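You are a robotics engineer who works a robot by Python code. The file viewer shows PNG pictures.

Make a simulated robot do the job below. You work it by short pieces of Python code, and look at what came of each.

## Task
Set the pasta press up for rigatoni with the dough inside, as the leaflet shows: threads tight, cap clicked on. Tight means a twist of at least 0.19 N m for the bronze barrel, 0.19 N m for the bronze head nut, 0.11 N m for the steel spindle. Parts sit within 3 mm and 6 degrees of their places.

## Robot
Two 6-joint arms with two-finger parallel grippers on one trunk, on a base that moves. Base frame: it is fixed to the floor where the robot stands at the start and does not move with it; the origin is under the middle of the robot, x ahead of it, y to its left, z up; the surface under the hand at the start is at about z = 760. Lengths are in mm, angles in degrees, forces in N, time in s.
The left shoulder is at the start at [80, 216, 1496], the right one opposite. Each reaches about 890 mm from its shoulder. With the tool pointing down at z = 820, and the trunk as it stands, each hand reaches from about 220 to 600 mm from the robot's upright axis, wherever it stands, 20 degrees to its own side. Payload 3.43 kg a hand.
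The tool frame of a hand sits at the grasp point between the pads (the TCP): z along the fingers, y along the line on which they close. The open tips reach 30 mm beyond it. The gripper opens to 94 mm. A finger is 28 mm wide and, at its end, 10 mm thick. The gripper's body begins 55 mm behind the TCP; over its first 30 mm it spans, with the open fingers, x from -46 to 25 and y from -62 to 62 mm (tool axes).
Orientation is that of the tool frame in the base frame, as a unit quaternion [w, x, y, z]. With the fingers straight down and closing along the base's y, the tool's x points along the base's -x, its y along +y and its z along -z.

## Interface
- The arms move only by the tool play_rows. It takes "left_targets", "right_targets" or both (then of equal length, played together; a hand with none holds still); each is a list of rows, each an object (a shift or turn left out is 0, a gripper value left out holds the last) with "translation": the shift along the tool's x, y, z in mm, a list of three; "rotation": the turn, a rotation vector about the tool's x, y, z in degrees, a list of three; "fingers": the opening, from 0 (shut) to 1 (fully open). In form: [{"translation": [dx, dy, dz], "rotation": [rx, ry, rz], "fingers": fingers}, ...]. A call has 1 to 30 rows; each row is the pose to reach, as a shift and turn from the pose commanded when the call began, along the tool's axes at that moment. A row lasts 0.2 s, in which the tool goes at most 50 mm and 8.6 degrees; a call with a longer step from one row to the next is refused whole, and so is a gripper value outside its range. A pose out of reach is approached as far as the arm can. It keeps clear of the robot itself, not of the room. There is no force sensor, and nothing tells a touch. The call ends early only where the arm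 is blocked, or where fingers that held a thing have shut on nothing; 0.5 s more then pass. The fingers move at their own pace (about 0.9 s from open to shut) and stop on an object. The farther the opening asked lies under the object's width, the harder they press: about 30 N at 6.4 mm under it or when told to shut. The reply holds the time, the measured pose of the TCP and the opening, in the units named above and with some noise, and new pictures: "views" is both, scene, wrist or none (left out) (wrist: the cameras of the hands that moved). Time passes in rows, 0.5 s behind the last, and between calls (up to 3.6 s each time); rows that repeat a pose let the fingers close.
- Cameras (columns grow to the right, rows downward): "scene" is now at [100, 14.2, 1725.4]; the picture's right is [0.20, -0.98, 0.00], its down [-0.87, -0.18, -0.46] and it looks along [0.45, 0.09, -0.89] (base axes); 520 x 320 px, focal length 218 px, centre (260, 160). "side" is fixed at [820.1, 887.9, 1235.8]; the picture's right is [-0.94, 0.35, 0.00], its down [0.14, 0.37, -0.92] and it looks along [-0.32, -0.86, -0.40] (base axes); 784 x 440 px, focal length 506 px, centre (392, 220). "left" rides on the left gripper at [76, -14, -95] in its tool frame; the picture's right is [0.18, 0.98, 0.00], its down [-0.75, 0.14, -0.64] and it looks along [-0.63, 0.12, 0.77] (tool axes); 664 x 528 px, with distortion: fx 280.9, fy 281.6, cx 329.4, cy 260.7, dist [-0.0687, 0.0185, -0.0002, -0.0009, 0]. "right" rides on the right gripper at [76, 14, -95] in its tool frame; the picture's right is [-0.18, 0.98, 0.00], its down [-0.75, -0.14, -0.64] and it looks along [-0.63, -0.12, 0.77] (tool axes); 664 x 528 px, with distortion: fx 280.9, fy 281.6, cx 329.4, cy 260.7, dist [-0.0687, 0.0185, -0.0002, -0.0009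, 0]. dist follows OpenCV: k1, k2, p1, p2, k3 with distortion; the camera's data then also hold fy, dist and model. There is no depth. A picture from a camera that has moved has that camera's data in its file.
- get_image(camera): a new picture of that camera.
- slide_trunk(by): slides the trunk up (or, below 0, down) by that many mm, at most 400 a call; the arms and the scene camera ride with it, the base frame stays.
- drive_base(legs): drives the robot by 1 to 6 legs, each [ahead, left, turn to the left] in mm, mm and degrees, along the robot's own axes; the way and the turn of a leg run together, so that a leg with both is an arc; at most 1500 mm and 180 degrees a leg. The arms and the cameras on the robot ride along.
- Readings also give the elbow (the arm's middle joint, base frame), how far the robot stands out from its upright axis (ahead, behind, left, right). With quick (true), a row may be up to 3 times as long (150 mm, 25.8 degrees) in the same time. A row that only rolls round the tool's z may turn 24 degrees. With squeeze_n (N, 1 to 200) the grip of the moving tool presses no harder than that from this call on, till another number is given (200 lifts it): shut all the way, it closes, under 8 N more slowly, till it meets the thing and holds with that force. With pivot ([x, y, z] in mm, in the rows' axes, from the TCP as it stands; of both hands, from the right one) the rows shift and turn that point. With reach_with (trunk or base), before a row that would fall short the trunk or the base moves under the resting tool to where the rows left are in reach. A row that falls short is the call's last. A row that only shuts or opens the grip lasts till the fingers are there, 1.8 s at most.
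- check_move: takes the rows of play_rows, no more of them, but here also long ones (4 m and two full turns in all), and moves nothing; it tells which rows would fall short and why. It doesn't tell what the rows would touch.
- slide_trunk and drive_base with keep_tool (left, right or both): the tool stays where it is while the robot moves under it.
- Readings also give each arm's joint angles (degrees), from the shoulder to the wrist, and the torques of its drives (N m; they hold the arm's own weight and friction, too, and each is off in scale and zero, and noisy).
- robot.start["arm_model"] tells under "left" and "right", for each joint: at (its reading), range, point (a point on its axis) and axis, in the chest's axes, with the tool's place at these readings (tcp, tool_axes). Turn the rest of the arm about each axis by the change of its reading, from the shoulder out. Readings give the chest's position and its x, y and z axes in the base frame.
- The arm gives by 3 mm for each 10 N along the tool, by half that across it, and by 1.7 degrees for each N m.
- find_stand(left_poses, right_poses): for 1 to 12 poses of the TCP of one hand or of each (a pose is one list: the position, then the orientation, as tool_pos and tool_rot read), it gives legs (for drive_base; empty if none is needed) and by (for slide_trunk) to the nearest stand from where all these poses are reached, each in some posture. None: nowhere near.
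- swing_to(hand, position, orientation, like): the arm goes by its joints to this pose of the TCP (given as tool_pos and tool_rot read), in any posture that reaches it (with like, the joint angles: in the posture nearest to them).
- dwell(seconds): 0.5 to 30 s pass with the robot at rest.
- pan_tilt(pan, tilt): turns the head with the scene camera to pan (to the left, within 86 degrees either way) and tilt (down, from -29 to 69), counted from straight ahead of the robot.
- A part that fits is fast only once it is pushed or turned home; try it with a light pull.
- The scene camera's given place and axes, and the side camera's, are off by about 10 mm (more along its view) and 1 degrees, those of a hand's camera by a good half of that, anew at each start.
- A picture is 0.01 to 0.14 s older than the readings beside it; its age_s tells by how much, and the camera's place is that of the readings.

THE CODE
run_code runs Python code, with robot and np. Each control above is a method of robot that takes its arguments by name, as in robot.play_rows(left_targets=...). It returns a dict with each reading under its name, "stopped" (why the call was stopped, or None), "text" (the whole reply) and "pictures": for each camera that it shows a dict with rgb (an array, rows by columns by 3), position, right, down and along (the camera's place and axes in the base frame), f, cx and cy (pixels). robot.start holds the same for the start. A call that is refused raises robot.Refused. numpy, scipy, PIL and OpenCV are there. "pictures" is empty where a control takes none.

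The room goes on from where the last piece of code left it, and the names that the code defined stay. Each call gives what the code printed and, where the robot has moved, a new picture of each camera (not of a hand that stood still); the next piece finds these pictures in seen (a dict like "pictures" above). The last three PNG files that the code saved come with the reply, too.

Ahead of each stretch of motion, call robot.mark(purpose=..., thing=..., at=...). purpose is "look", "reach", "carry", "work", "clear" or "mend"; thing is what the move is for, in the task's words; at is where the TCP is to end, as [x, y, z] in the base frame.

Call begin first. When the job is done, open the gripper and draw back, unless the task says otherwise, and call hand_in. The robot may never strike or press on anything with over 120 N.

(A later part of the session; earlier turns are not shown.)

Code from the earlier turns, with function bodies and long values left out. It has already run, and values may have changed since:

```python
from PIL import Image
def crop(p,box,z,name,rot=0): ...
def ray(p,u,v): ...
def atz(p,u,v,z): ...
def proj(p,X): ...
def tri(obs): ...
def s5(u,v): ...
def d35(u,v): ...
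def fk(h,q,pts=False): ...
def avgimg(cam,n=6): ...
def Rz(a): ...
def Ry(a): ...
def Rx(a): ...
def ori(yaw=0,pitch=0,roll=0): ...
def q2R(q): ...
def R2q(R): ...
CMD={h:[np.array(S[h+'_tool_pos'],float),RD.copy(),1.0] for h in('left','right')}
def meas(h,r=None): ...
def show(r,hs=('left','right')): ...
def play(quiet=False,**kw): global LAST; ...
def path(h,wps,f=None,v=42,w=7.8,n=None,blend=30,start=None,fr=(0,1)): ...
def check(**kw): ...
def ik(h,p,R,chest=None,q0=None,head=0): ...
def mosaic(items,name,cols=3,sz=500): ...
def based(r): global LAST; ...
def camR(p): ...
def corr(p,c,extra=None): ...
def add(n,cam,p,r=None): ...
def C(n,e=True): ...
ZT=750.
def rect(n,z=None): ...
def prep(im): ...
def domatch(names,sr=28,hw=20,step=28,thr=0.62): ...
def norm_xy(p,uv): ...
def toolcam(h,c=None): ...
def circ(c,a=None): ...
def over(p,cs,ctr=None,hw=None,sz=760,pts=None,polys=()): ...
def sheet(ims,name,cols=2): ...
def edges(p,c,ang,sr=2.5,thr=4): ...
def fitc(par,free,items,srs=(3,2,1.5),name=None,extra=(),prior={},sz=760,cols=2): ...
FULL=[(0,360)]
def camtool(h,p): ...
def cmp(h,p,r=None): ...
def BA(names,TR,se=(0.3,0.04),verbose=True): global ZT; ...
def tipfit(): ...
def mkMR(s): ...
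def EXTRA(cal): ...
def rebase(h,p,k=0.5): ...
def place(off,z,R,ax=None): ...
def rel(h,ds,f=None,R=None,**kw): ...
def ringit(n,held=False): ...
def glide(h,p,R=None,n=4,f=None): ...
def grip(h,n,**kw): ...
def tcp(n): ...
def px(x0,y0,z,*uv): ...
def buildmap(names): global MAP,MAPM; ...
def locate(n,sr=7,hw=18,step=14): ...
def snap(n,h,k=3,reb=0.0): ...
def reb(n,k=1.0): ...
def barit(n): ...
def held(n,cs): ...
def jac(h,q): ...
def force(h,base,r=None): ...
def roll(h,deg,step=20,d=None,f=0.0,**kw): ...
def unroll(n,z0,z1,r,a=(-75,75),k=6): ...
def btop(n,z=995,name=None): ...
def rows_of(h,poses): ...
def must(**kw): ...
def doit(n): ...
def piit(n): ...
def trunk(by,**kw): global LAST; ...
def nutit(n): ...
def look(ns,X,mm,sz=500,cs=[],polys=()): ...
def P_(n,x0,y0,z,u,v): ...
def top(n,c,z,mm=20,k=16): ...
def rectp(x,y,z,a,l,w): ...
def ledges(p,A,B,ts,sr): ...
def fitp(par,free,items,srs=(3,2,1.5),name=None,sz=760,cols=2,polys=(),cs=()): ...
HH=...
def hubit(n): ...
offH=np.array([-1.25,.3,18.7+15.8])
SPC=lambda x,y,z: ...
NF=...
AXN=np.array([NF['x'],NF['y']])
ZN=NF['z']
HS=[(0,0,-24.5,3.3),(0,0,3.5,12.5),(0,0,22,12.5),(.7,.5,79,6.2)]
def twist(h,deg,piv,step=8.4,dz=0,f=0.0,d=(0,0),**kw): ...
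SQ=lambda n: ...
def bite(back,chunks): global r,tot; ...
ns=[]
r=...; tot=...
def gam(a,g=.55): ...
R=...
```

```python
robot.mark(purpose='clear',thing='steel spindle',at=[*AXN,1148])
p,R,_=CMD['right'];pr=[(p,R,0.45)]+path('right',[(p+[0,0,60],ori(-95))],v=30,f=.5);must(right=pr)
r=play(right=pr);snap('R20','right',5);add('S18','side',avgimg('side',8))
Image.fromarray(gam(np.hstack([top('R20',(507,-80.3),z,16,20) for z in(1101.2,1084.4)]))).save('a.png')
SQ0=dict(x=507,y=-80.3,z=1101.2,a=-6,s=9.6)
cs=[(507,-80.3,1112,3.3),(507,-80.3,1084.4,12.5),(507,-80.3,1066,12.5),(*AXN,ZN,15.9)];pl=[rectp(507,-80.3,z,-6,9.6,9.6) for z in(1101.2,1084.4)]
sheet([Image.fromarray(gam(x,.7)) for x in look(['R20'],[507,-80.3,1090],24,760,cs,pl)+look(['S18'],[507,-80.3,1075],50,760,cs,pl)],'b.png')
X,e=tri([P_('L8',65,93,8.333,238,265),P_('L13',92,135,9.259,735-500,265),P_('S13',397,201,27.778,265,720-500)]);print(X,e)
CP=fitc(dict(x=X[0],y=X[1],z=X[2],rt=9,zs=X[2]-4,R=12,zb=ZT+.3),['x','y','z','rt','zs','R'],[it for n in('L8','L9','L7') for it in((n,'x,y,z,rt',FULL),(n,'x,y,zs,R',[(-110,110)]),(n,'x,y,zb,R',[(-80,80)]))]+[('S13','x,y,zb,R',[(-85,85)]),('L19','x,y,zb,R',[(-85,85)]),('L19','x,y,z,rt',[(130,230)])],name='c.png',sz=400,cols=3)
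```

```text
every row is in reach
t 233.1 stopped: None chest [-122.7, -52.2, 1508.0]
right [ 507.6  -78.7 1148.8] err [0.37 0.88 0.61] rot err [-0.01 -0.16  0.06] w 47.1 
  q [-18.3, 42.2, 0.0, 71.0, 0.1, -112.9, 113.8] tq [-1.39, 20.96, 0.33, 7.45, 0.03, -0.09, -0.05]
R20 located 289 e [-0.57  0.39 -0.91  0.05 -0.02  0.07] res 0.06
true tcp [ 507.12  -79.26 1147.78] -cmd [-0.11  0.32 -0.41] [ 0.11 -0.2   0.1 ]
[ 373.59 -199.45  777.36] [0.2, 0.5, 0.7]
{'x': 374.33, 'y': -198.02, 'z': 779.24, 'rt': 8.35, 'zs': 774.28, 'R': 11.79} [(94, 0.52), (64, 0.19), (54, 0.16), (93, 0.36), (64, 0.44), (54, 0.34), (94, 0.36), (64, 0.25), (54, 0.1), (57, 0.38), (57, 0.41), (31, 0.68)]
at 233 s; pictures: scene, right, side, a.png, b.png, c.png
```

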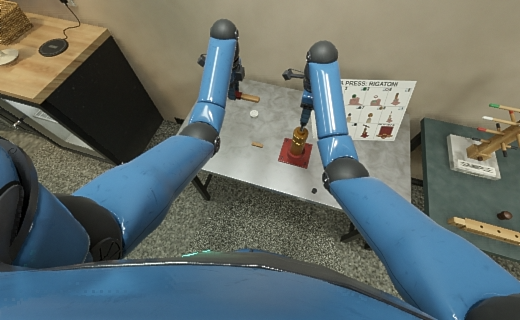

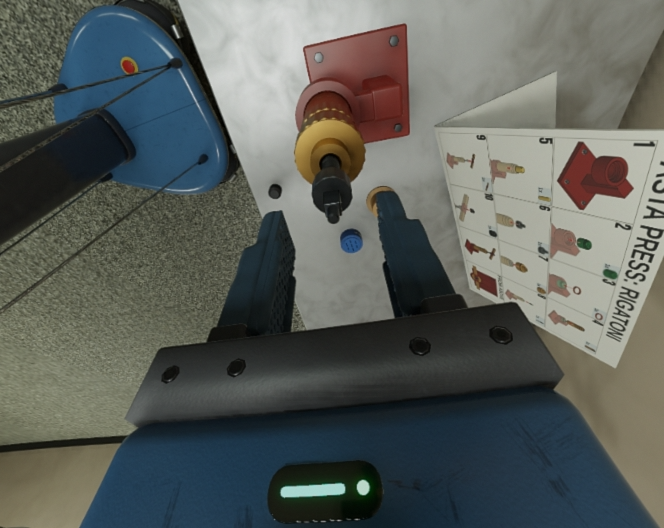

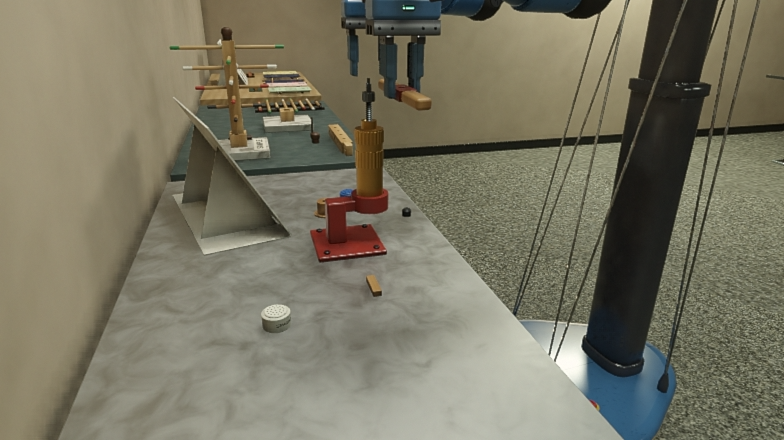

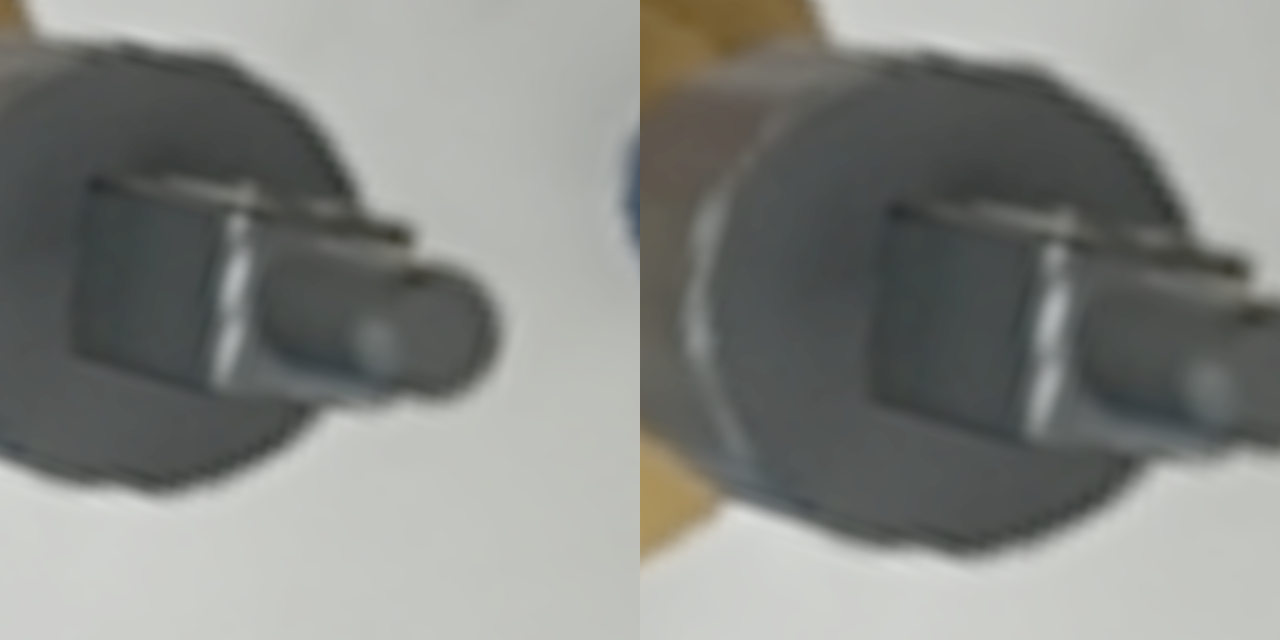

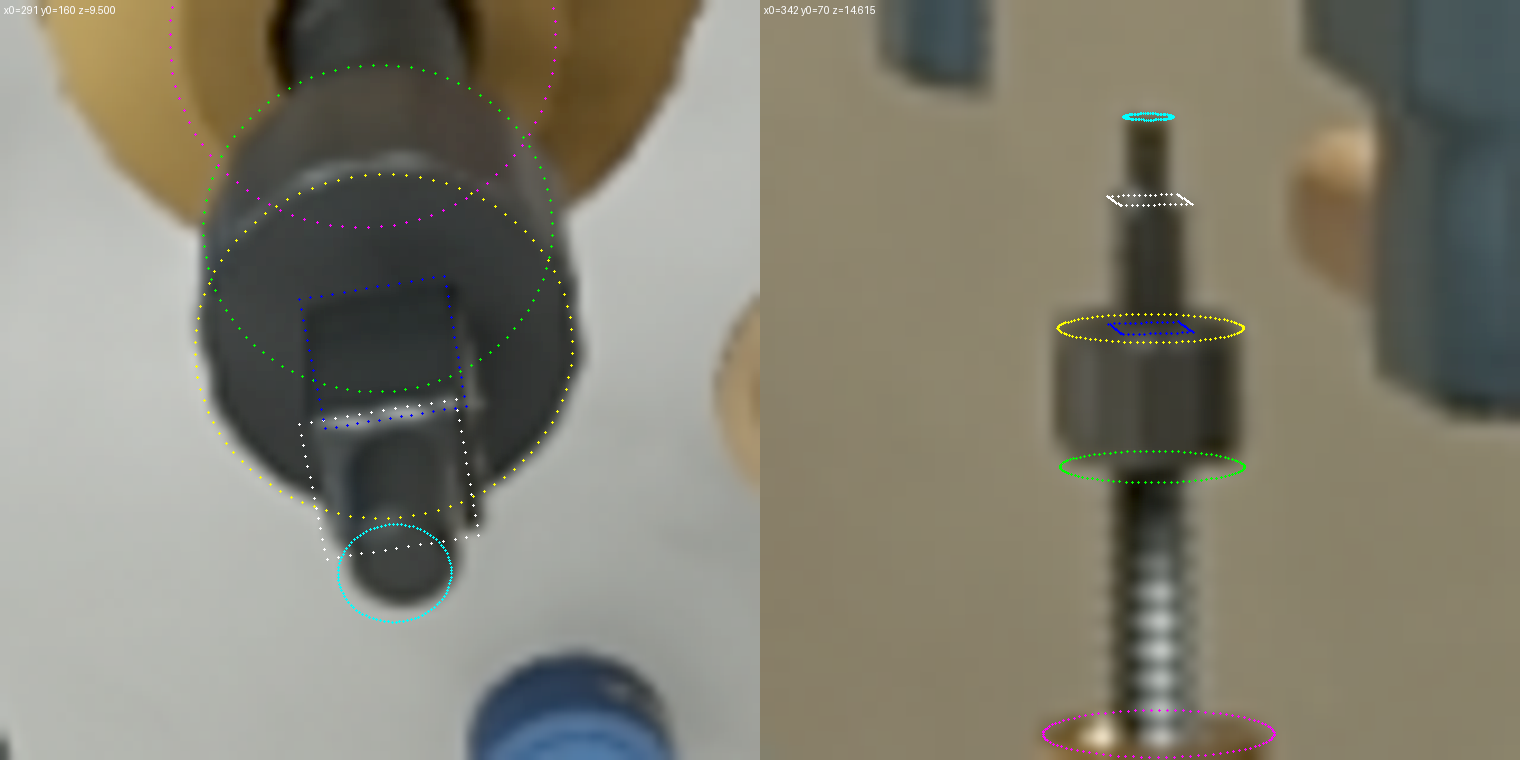

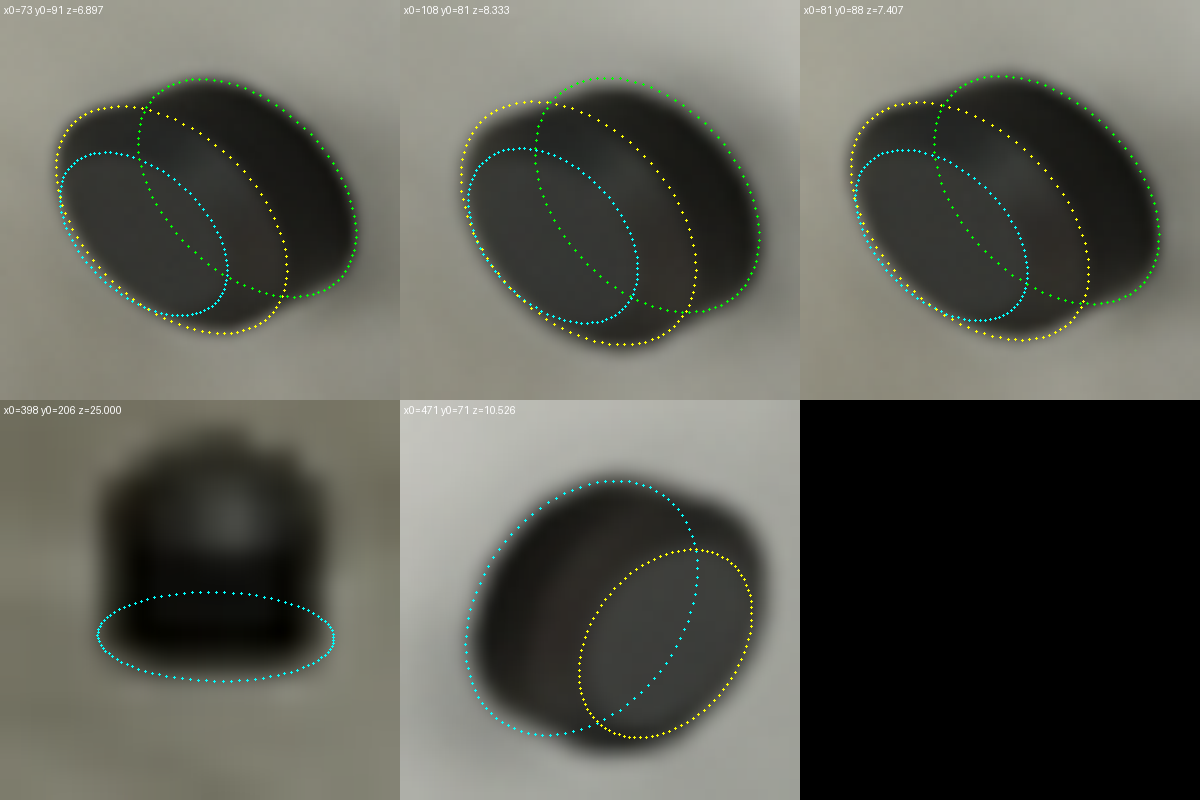

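```python
reb('R20',.8);AXS=np.array([507.3,-80.1]);ZP=1111.5
Rc=ori(0);gc=np.array([CP['x'],CP['y'],ZT+34.]);Rh=ori(-96)
robot.mark(purpose='carry',thing='handle',at=list(place(offH,1085,Rh,AXS)))
pr=path('right',[((490,-165,1112),ori(-72)),((400,-215,1000),ori(-30)),(gc+[0,0,85],Rc),(gc+[0,0,42],None)],v=40,f=0.5,blend=20)
pr=[(np.array([507,-105,1146.]),ori(-93),None),(np.array([502,-135,1133.]),ori(-87),None)]+path('right',[((480,-175,1100),ori(-72)),((400,-215,1000),ori(-35)),(gc+[0,0,85],Rc),(gc+[0,0,42],None)],v=40,f=0.5,blend=20,start=(np.array([502,-135,1133.]),ori(-87)))
e=place(offH,ZP+11,Rh,AXS);pl=path('left',[(e+[0,30,6],Rh),(e,None)],n=len(pr)-4,blend=10);pl=[tuple(CMD['left'][:2])+(None,)]*4+pl;print(len(pr))
must(left=pl,right=pr)
r=play(left=pl,right=pr);snap('R21','right');snap('L69','left');add('S19','side',avgimg('side',6));t,R=tcp('L69');print('hub foot',t+R@offH,R[:,2]*57.3)
d=fitp(dict(HH,x=t[0]+.2,y=t[1]-1.2,z=t[2]-18.7,a=84),['x','y','z','a'],[('L69','x,y,z,a,l,w',(1,3)),('L69','x,y,z,a,s,s',range(4))],srs=(4,3,2,1.5),name='a.png');print(R.T@(np.array([d['x'],d['y'],d['z']])-t))
a=fitc(NF,['x','y'],[('L69','x,y,z-16.9,R',[(50,130),(230,310)])],name='b.png',extra=['x,y,z,Rt','x,y,1085,12.7'])
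cs=[(*AXS,ZP,3.3),(*AXS,1085,12.5)];pl_=[rectp(d['x'],d['y'],z,d['a'],60,26) for z in(d['z'],d['z']-15.8)]
sheet([Image.fromarray(gam(x,.7)) for x in look(['S19'],[507,-80.3,1110],60,900,cs,pl_)],'c.png')
```

```text
16
every row is in reach
t 236.8 stopped: None chest [-122.6, -52.6, 1508.0]
left [ 507.2  -77.9 1155.1] err [ 0.07  0.93 -1.9 ] rot err [-0.09 -0.08 -0.16] w 26.1 
  q [-24.2, 47.2, 0.0, 62.7, 0.1, -109.7, -72.5] tq [0.5, 22.37, 0.36, 5.25, 0.05, -0.04, -0.02]
right [ 372.4 -199.1  837.3] err [-1.93 -1.08  1.17] rot err [-0.11  0.23  0.  ] w 47.1 
  q [-8.9, 13.9, 0.0, 60.6, -0.2, -74.6, 9.6] tq [-0.24, 12.57, 0.15, 5.95, 0.06, 0.04, -0.27]
R21 located 173 e [-0.02 -1.56  0.82  0.03  0.08 -0.01] res 0.08
true tcp [ 372.92 -199.31  838.79] -cmd [-1.41 -1.29  2.66] [-0.14  0.28 -0.02]
L69 located 224 e [-0.29 -0.08 -0.79  0.04  0.03 -0.05] res 0.07
true tcp [ 507.66  -77.97 1156.02] -cmd [ 0.53  0.85 -0.98] [-0.07 -0.09 -0.2 ]
hub foot [ 507.87  -79.29 1121.52] [  0.09  -0.08 -57.3 ]
{'x': 507.86, 'y': -79.22, 'z': 1136.91, 'a': 84.02} [(11, 0.23), (15, 0.05), (15, 0.3), (15, 0.16), (15, 0.08), (15, 0.82)]
[-1.2   0.3  19.11]
{'x': 507.14, 'y': -79.44} [(30, 0.27)]
at 237 s; pictures: scene, right, left, side, a.png, b.png, c.png
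```

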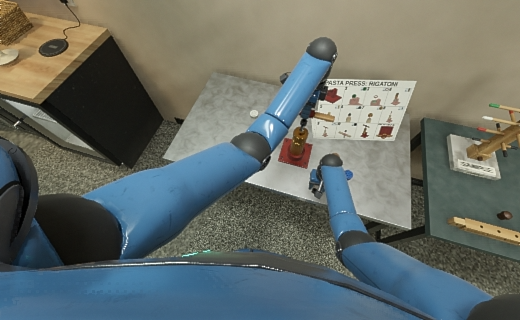

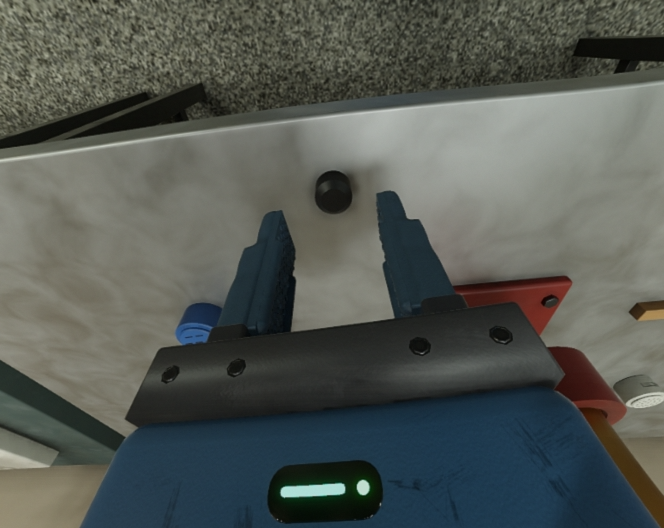

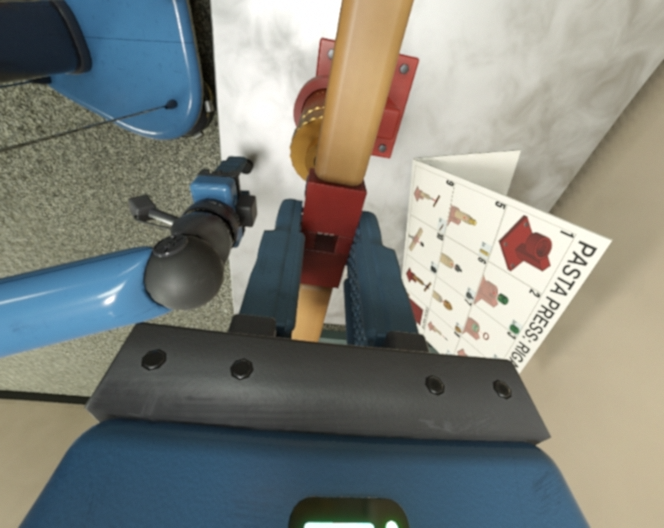

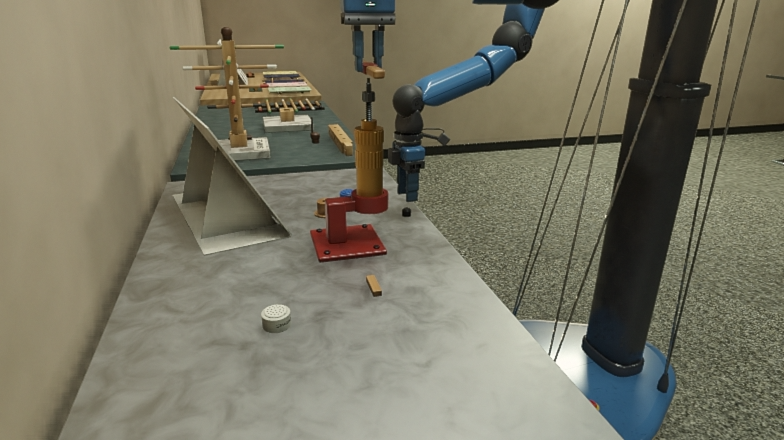

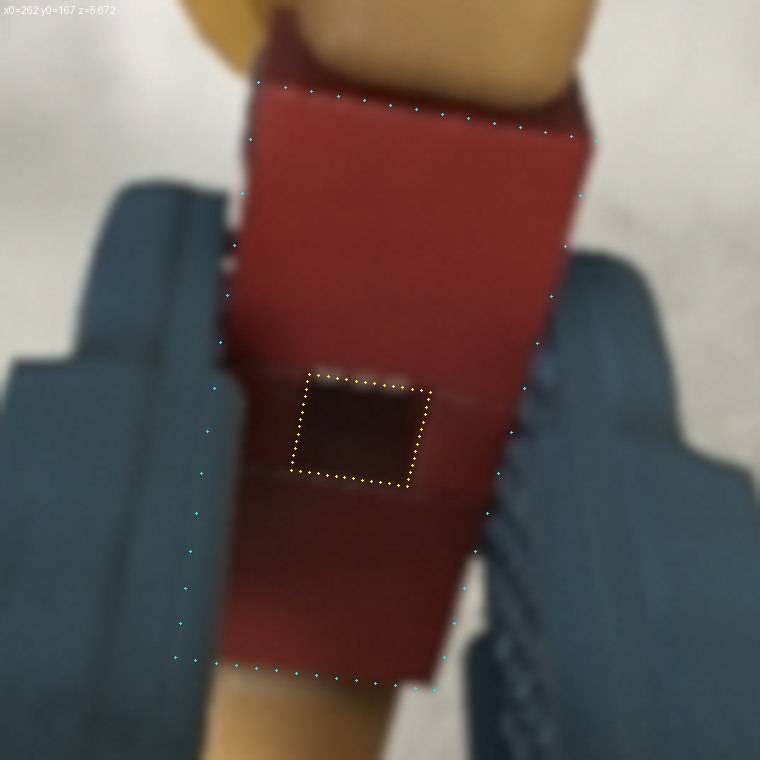

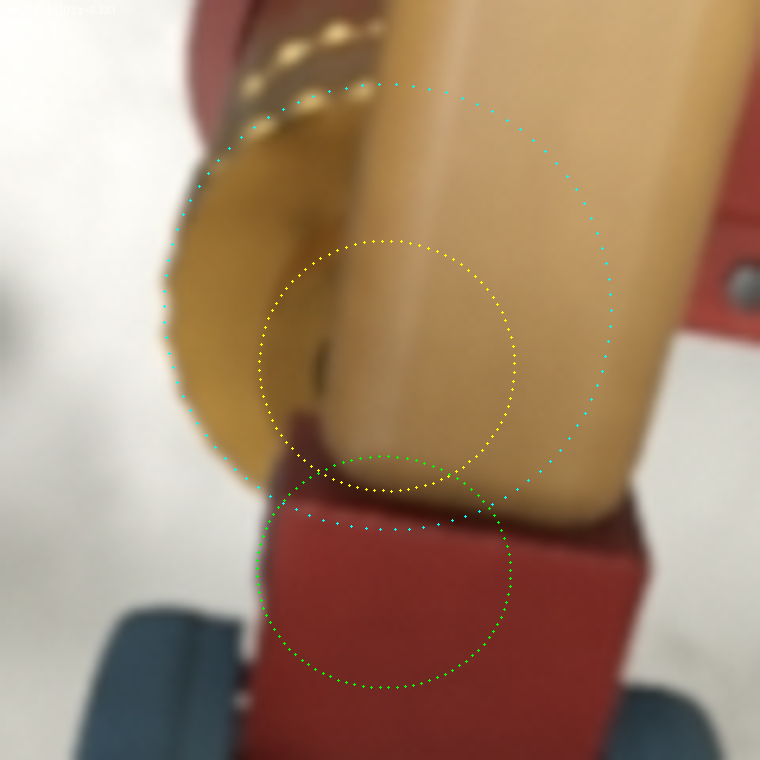

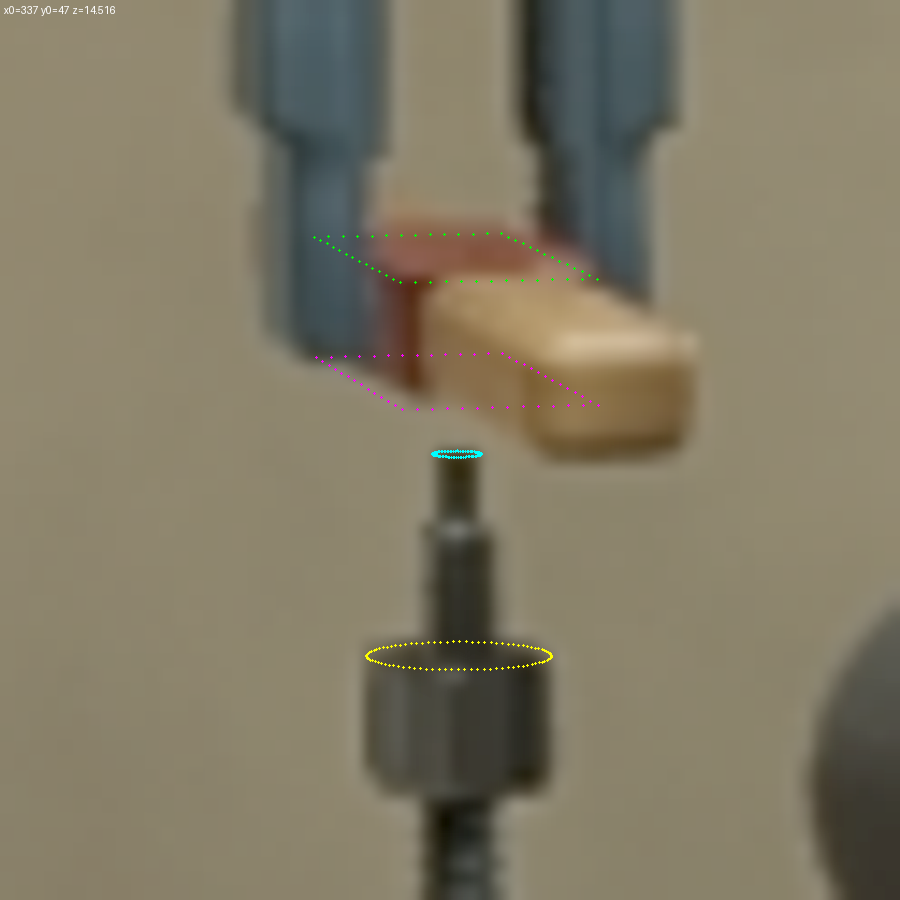

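```python
TL=np.array(r['left_joint torques'])
r=rel('left',[(0,-.2,-6),(0,-.2,-13),(0,-.2,-18),(0,-.2,-21),(0,-.2,-24)],quiet=True);F=force('left',TL);print(F,r['left_joint torques'])
snap('L70','left');t,R=tcp('L70');b=t+R@offH;print('hub foot',b)
if F[2]<3 and b[2]<1099.5:
    r=rel('left',[(0,0,-5),(0,0,-10),(0,0,1084.3-b[2])],quiet=True);F=force('left',TL);print(F,r['left_joint torques'])
    snap('L70','left');t,R=tcp('L70');b=t+R@offH;print('hub foot',b)
add('S20','side',avgimg('side',6))
sheet([Image.fromarray(gam(x,.7)) for x in look(['L70'],[*AXS,1105],24,760)+look(['S20'],[*AXS,1100],50,760)],'a.png')
```

```text
[-0.47 -1.81  3.2  -0.03] [1.47, 20.4, -0.04, 4.14, -0.38, -0.11, 0.01]
L70 located 235 e [ 0.14 -0.79 -0.91  0.04  0.06 -0.04] res 0.09
true tcp [ 506.83  -79.21 1134.29] -cmd [-0.3  -0.18  1.29] [-0.21 -0.18 -0.21]
hub foot [ 507.1   -80.61 1099.8 ]
at 238 s; pictures: scene, left, side, a.png
```

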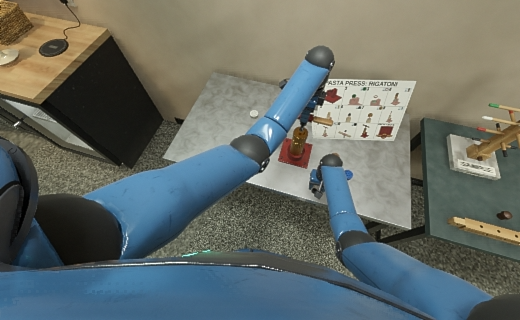

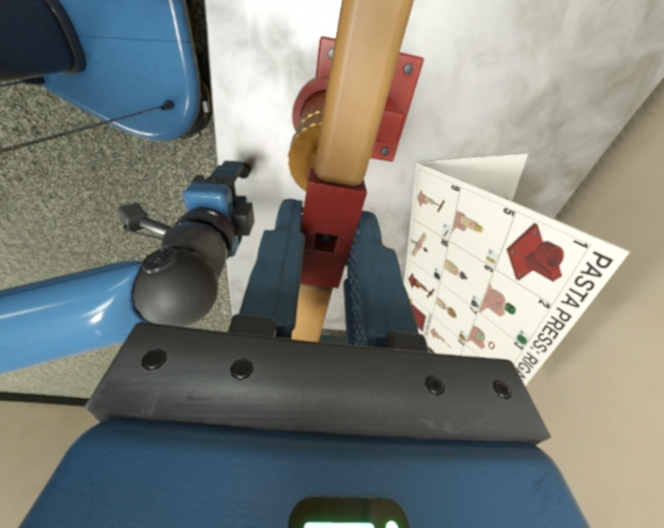

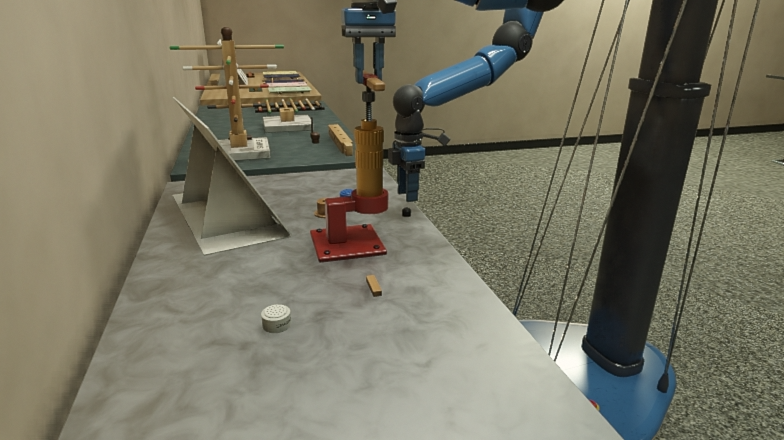

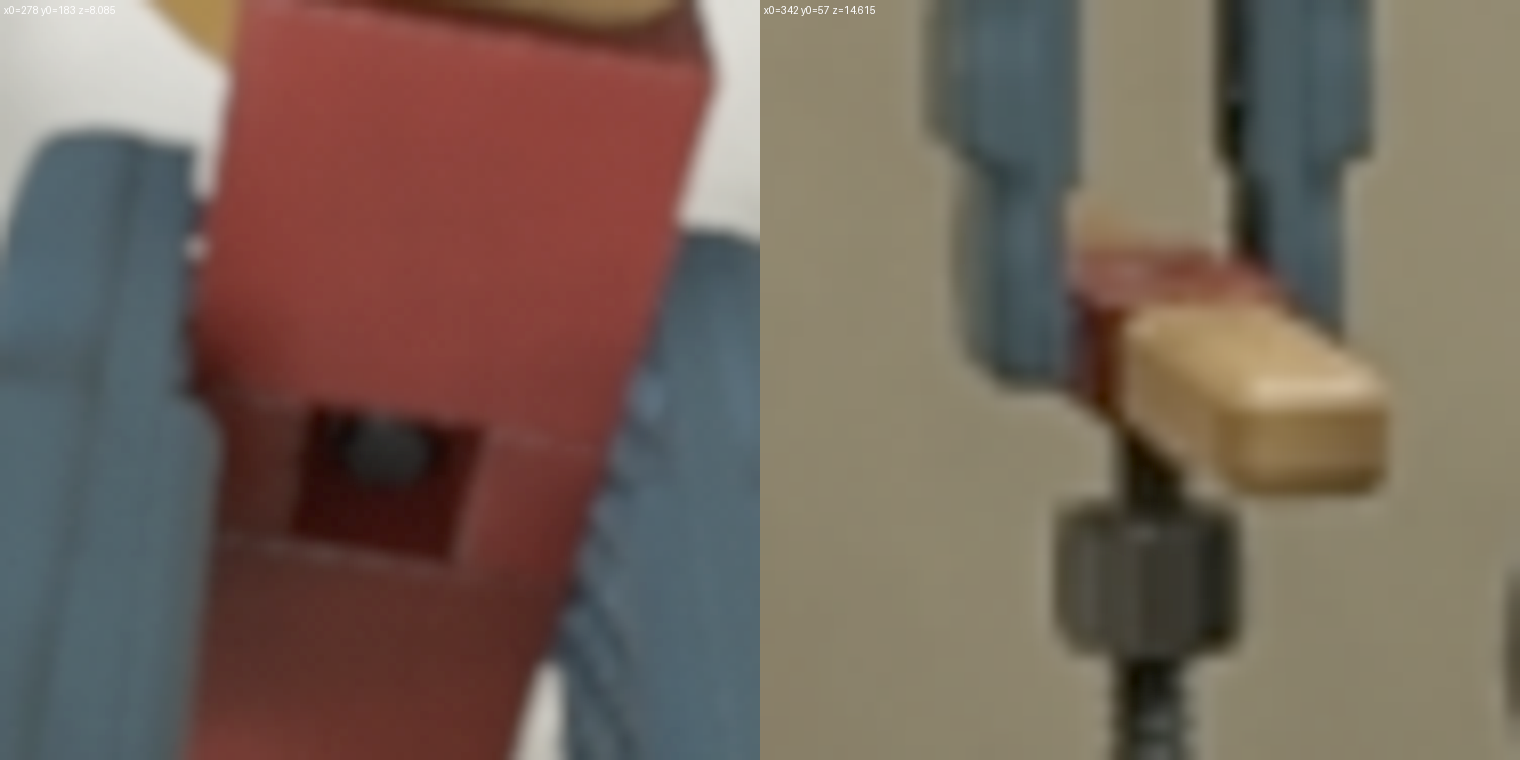

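```python
p_=C('L70');zt=t[2]-19.1
hole=np.array([atz(p_,*u,zt) for u in px(278,183,8.085,315,406,487,428,452,563,288,537)]);print(hole,hole.mean(0))
for dz in(4.5,5.5,6.5):print(dz,atz(p_,*px(278,183,8.085,385,453)[0],zt-dz)-hole.mean(0))
v=hole[1]+hole[2]-hole[0]-hole[3];w=hole[0]+hole[1]-hole[2]-hole[3];print(np.degrees(np.arctan2(v[1],v[0])),np.degrees(np.arctan2(w[1],w[0])),np.linalg.norm(v)/2,np.linalg.norm(w)/2)
sq=fitp(dict(x=507.3,y=-80.2,z=1100.5,a=-6,s=9.8),['x','y','a','s'],[('R20','x,y,1085,a,s,s',(0,)),('R20','x,y,z,a,s,s',(0,1,3))],srs=(1.5,1,1),name='a.png')
Image.fromarray(gam(top('L70',hole.mean(0),zt-5.5,12,30),.5)).save('b.png')
```

```text
[[ 502.62  -74.9  1115.19]
 [ 512.92  -75.73 1115.19]
 [ 511.76  -86.15 1115.19]
 [ 501.45  -84.84 1115.19]] [ 507.19  -80.41 1115.19]
4.5 [ 0.02 -0.88 -4.5 ]
5.5 [ 0.07 -1.61 -5.5 ]
6.5 [ 0.11 -2.34 -6.5 ]
-5.924254748419156 83.4753122927149 10.358466372735267 10.246927488801825
{'x': 507.8, 'y': -80.83, 'a': -9.72, 's': 10.19} [(15, 0.06), (15, 0.24), (13, 0.16), (13, 0.25)]
at 238 s; pictures: a.png, b.png
```

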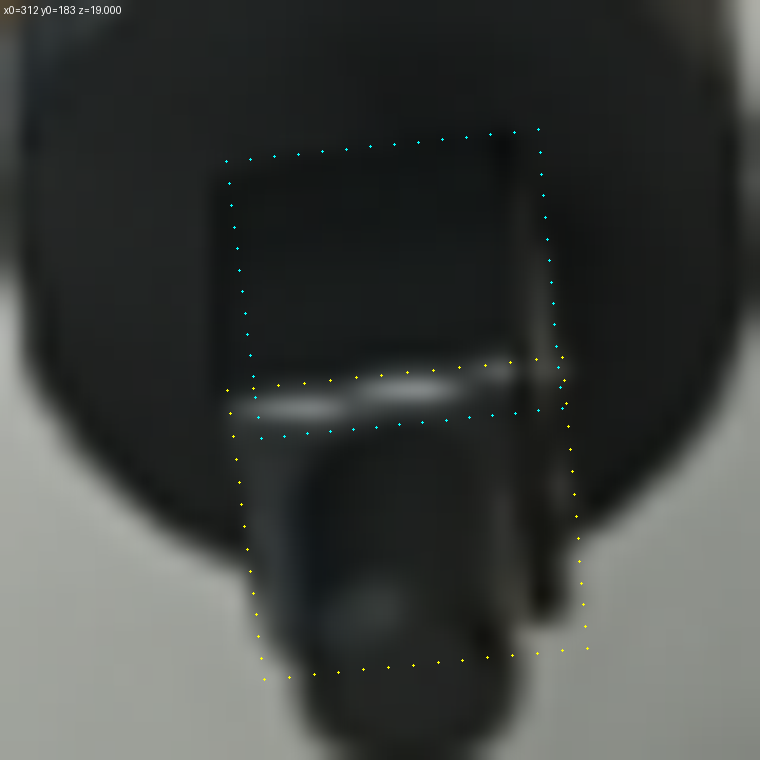

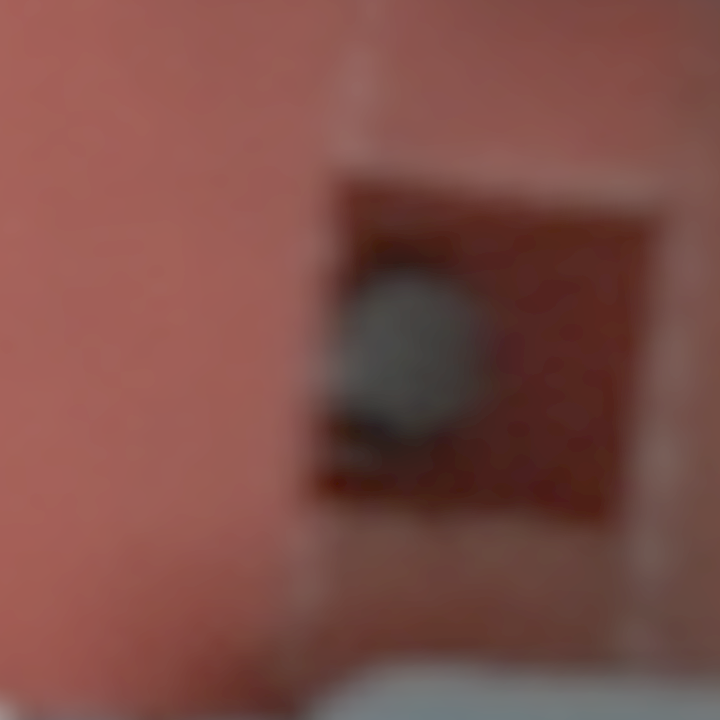

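```python
Rh=ori(-96.8)
r=rel('left',[(0,-.8,.4),(0,-1.3,0),(0,-1.3,-2)],R=Rh,quiet=True);F=force('left',TL);print(F,r['left_joint torques'])
snap('L71','left');t,R=tcp('L71');b=t+R@offH;print('hub foot',b)
if b[2]<1098:
    r=rel('left',[(0,0,-4),(0,0,-9),(0,0,1082.7-b[2])],quiet=True);F=force('left',TL);print(F,r['left_joint torques'])
    snap('L71','left');t,R=tcp('L71');b=t+R@offH;print('hub foot',b)
add('S20','side',avgimg('side',6))
sheet([Image.fromarray(gam(x,.7)) for x in look(['L71'],[*AXS,1105],24,760)+look(['S20'],[*AXS,1100],50,760)],'a.png')
```

```text
[-0.15 -0.56  0.02  0.07] [0.51, 22.33, 0.17, 5.22, -0.13, -0.06, -0.09]
L71 located 235 e [-0.02 -1.41 -0.8   0.08 -0.01  0.03] res 0.09
true tcp [ 506.74  -80.24 1131.01] -cmd [-0.39  0.09  0.01] [ 0.29 -0.07  0.11]
hub foot [ 506.93  -81.34 1096.51]
[-1.23 -2.04  2.45  0.06] [1.79, 20.84, 0.14, 4.63, -0.43, 0.02, -0.08]
L71 located 229 e [ 0.74 -0.39 -2.05  0.17 -0.02  0.03] res 0.1
true tcp [ 506.66  -80.24 1118.87] -cmd [-0.47  0.09  1.68] [ 0.28 -0.06  0.09]
hub foot [ 506.85  -81.34 1084.37]
at 241 s; pictures: scene, left, side, a.png
```

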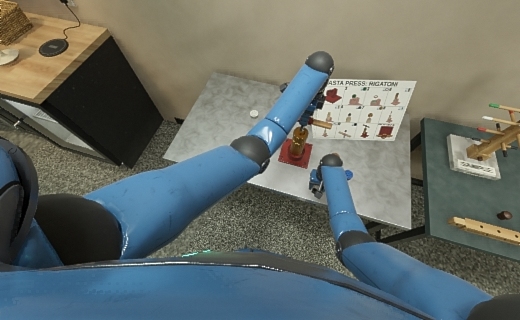

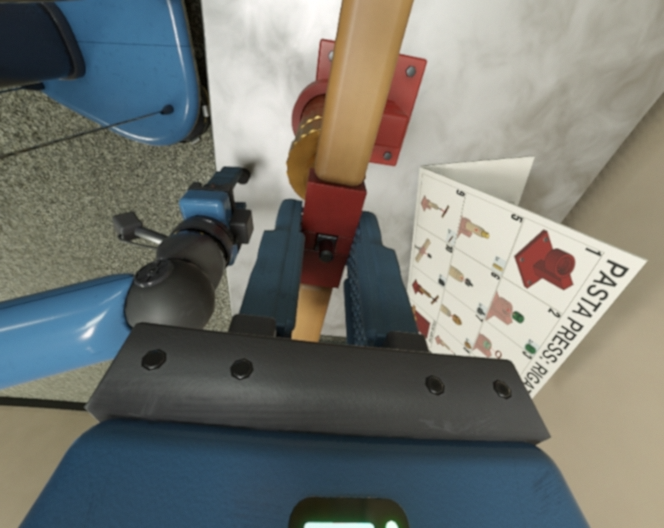

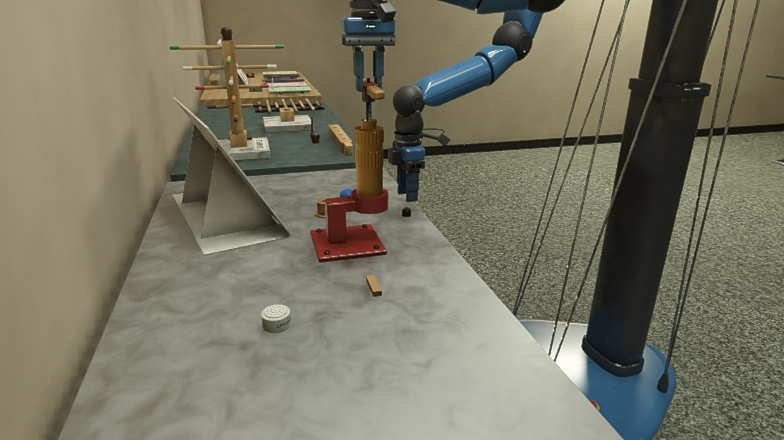

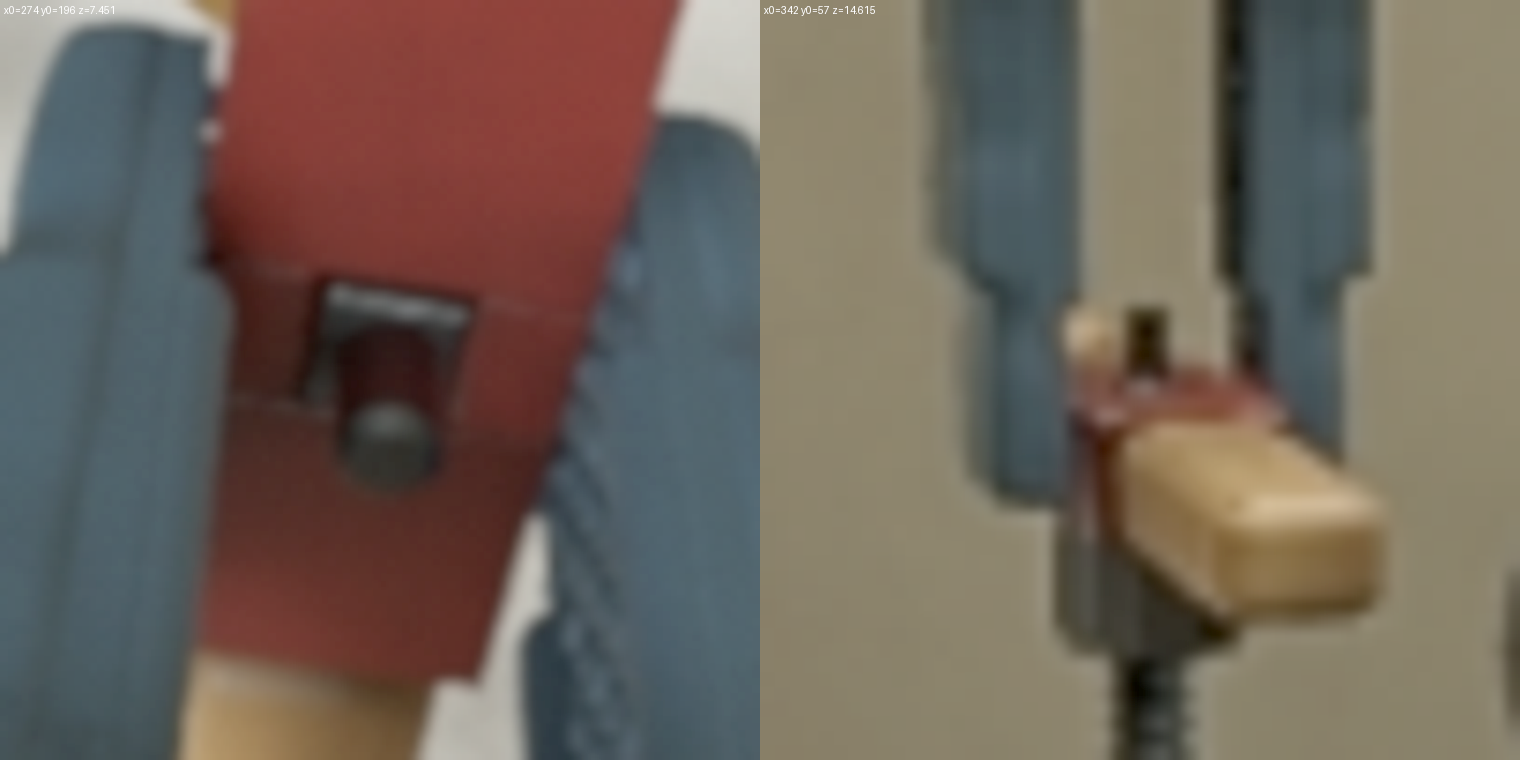

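```python
def capit(n):return [(n,'x,y,z,rt',FULL),(n,'x,y,z-5,R',[(-120,120)]),(n,'x,y,z-18.8,R',[(-80,80)])]
c=fitc(CP,['x','y'],capit('R21'));reb('R21',.85);gc=np.array([c['x'],c['y'],ZT+34.5])
robot.mark(purpose='clear',thing='handle',at=[545,200,1150])
p,R,_=CMD['left']
r=play(left=[(p+[0,0,1.2],R,0.52)],quiet=True)
pl=path('left',[(p+[0,0,48],None),((545,200,1152),None)],v=40,blend=10);pr=glide('right',gc,Rc,5,0.42);pr=[tuple(CMD['right'][:2])+(None,)]*(len(pl)-5)+pr;must(left=pl,right=pr);print(np.array([x[0] for x in pl]))
r=play(left=pl,right=pr);snap('R22','right');add('S21','side',avgimg('side',8));t,R=tcp('R22')
c=fitc(c,['x','y'],capit('R22'),name='a.png');offC=R.T@(np.array([c['x'],c['y'],ZT])-t);print(offC)
sheet([Image.fromarray(gam(x,.7)) for x in look(['S20','S21'],[*AXS,1100],50,760)],'b.png')
```

```text
{'x': 374.79, 'y': -198.44} [(58, 0.43), (72, 0.15), (54, 0.34)]
every row is in reach
[[ 507.13  -80.33 1136.18]
 [ 508.07  -73.36 1164.38]
 [ 513.24  -35.12 1163.07]
 [ 518.47    3.61 1161.24]
 [ 523.7    42.33 1159.42]
 [ 528.93   81.06 1157.6 ]
 [ 534.16  119.78 1155.78]
 [ 539.4   158.51 1153.95]
 [ 543.13  186.17 1152.65]
 [ 545.    200.   1152.  ]]
t 244.2 stopped: None chest [-122.3, -51.9, 1506.6]
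left [ 546.6  200.2 1151.8] err [ 1.6  0.2 -0.2] rot err [ 0.16 -0.01  0.15] w 49.0 
  q [2.9, 44.8, 0.0, 66.6, -0.1, -111.3, -100.2] tq [0.37, 20.74, 0.11, 5.08, -0.12, 0.04, 0.02]
right [ 373.  -198.7  793. ] err [-1.79 -0.26 -1.63] rot err [-0.11 -0.23 -0.11] w 39.4 
  q [-8.8, 19.3, 0.0, 43.3, -0.1, -62.4, 9.6] tq [-1.47, 14.05, 0.33, 6.12, -0.02, 0.08, -0.13]
R22 located 127 e [ 0.27 -1.59  2.38  0.04  0.04  0.11] res 0.08
true tcp [ 374.64 -198.73  794.34] -cmd [-0.15 -0.29 -0.28] [-0.03 -0.12 -0.07]
{'x': 374.86, 'y': -198.25} [(94, 0.39), (74, 0.2), (54, 0.55)]
[-0.14  0.5  34.22]
at 244 s; pictures: scene, right, left, side, a.png, b.png
```

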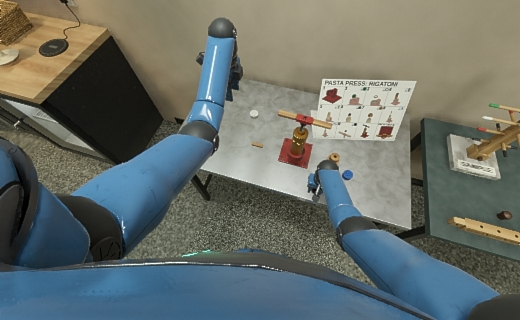

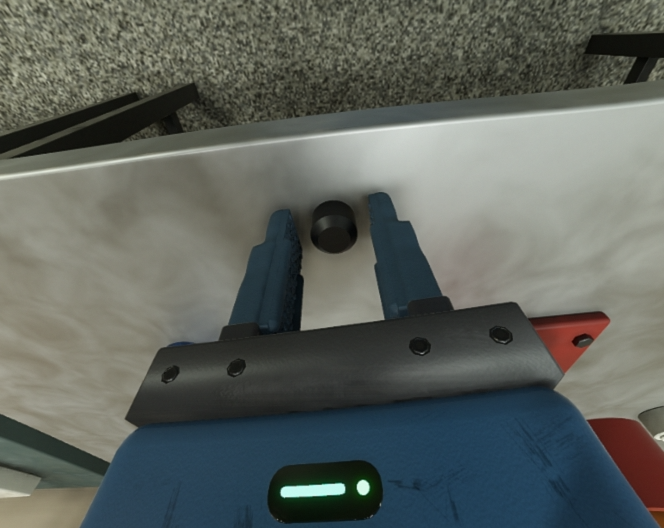

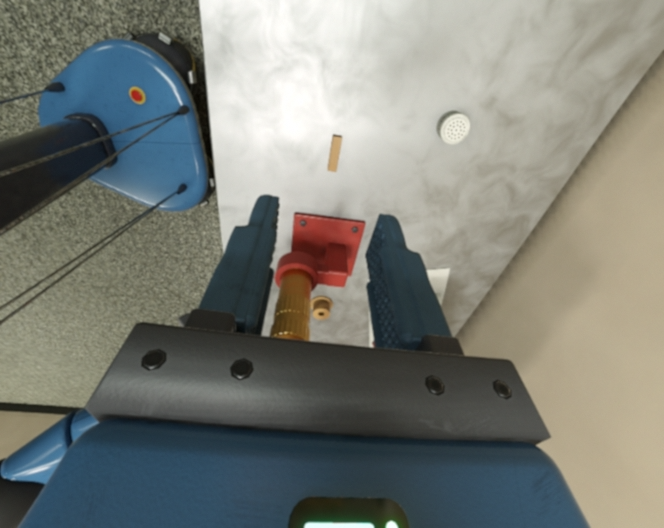

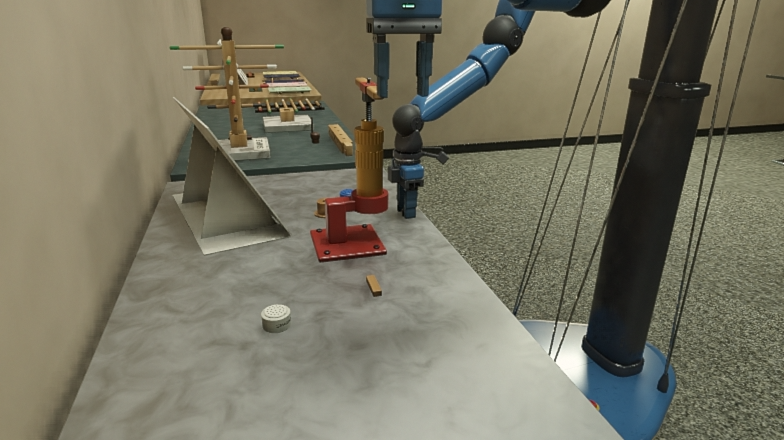

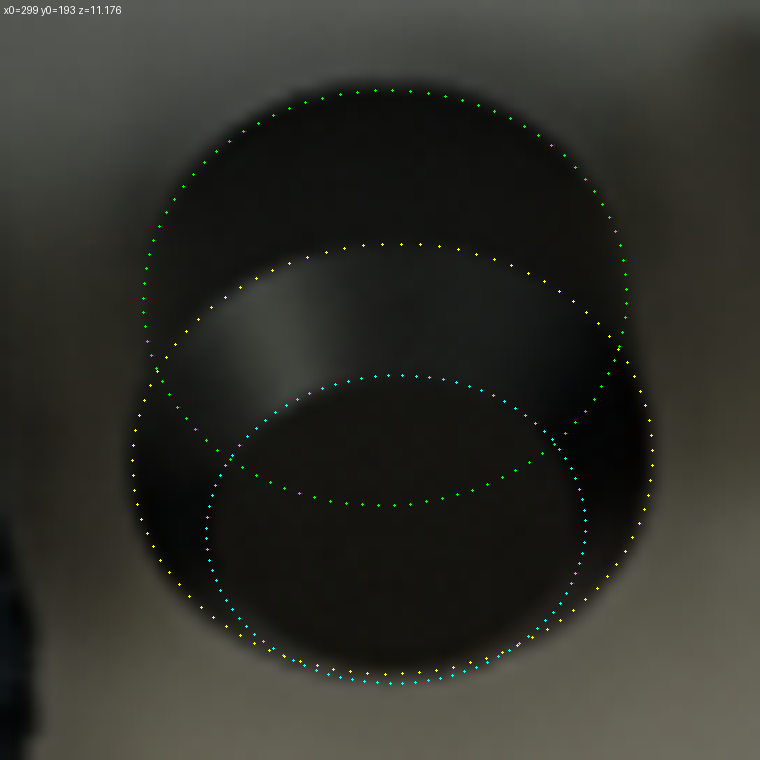

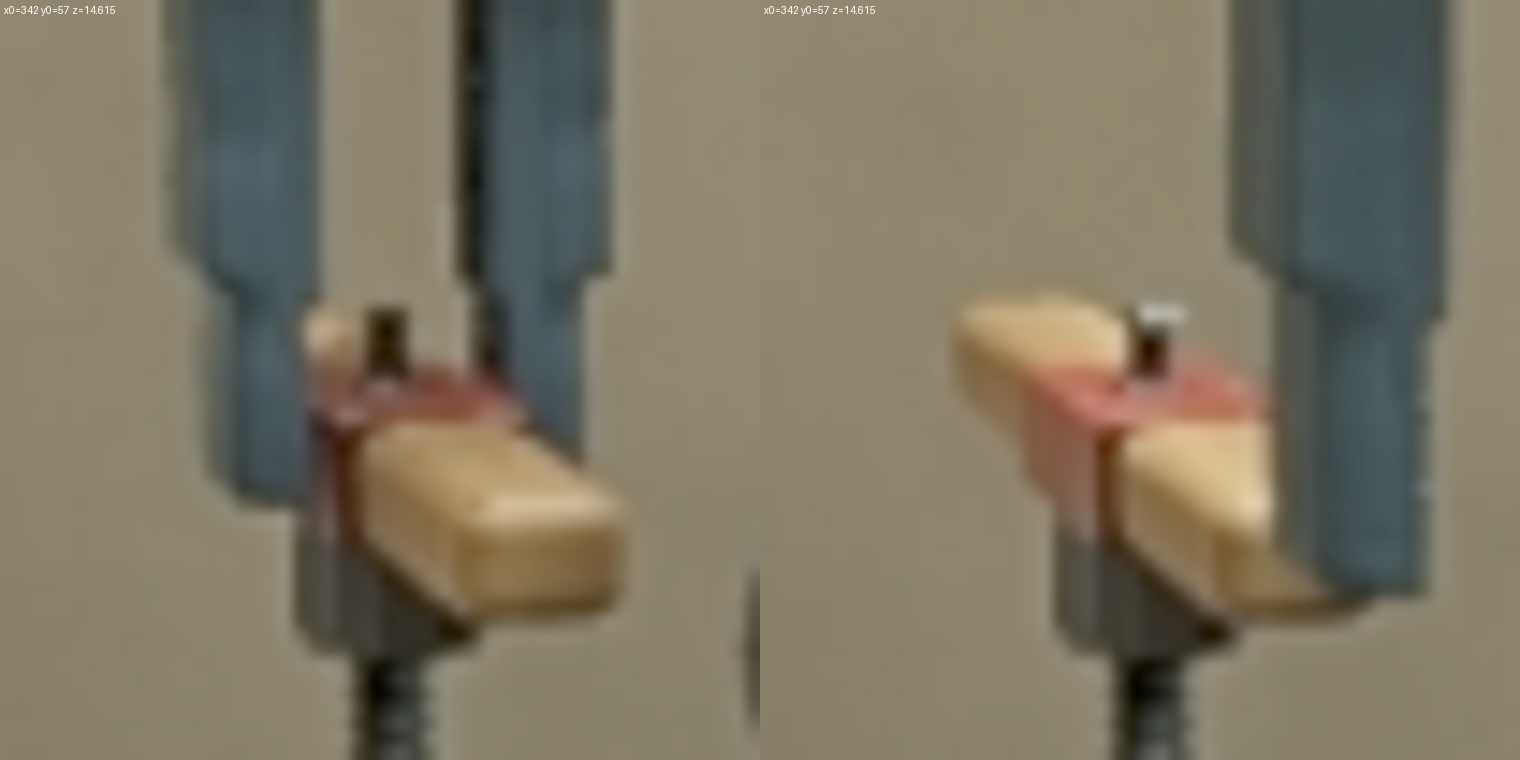

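```python
import inspect
offC=np.array([-0.14,0.0,34.22])
PIN=np.array([507.3,-80.5])
Rcap=ori(18)
ph=place(offC,ZP+10,Rcap,PIN);print(ph)
p0=CMD['right'][0]
wps=[(p0+[0,0,45],None),((405,-195,1000),ori(8,10)),((435,-165,1150),ori(14,20)),((490,-100,1168),ori(18,7)),(ph,Rcap)]
pc=path('right',wps)
print(len(pc))
for p,R,f in pc: print(np.round(p,0), np.round(p+R@offC,0))
check(right=pc)
```

```text
[ 507.17  -80.54 1155.72]
14
[ 375. -198.  812.] [ 375. -198.  778.]
[ 377. -198.  848.] [ 378. -198.  814.]
[ 384. -197.  887.] [ 386. -197.  853.]
[ 391. -197.  925.] [ 394. -196.  891.]
[ 398. -196.  964.] [ 403. -195.  930.]
[ 406. -193. 1002.] [ 412. -192.  969.]
[ 413. -187. 1040.] [ 421. -186. 1007.]
[ 421. -179. 1078.] [ 430. -178. 1045.]
[ 428. -172. 1116.] [ 438. -169. 1083.]
[ 440. -158. 1146.] [ 452. -156. 1114.]
[ 462. -133. 1159.] [ 470. -130. 1126.]
[ 486. -105. 1164.] [ 491. -103. 1130.]
[ 501.  -88. 1160.] [ 502.  -87. 1126.]
[ 507.  -81. 1156.] [ 507.  -80. 1122.]
every row is in reach
at 244 s; pictures: scene, side
```

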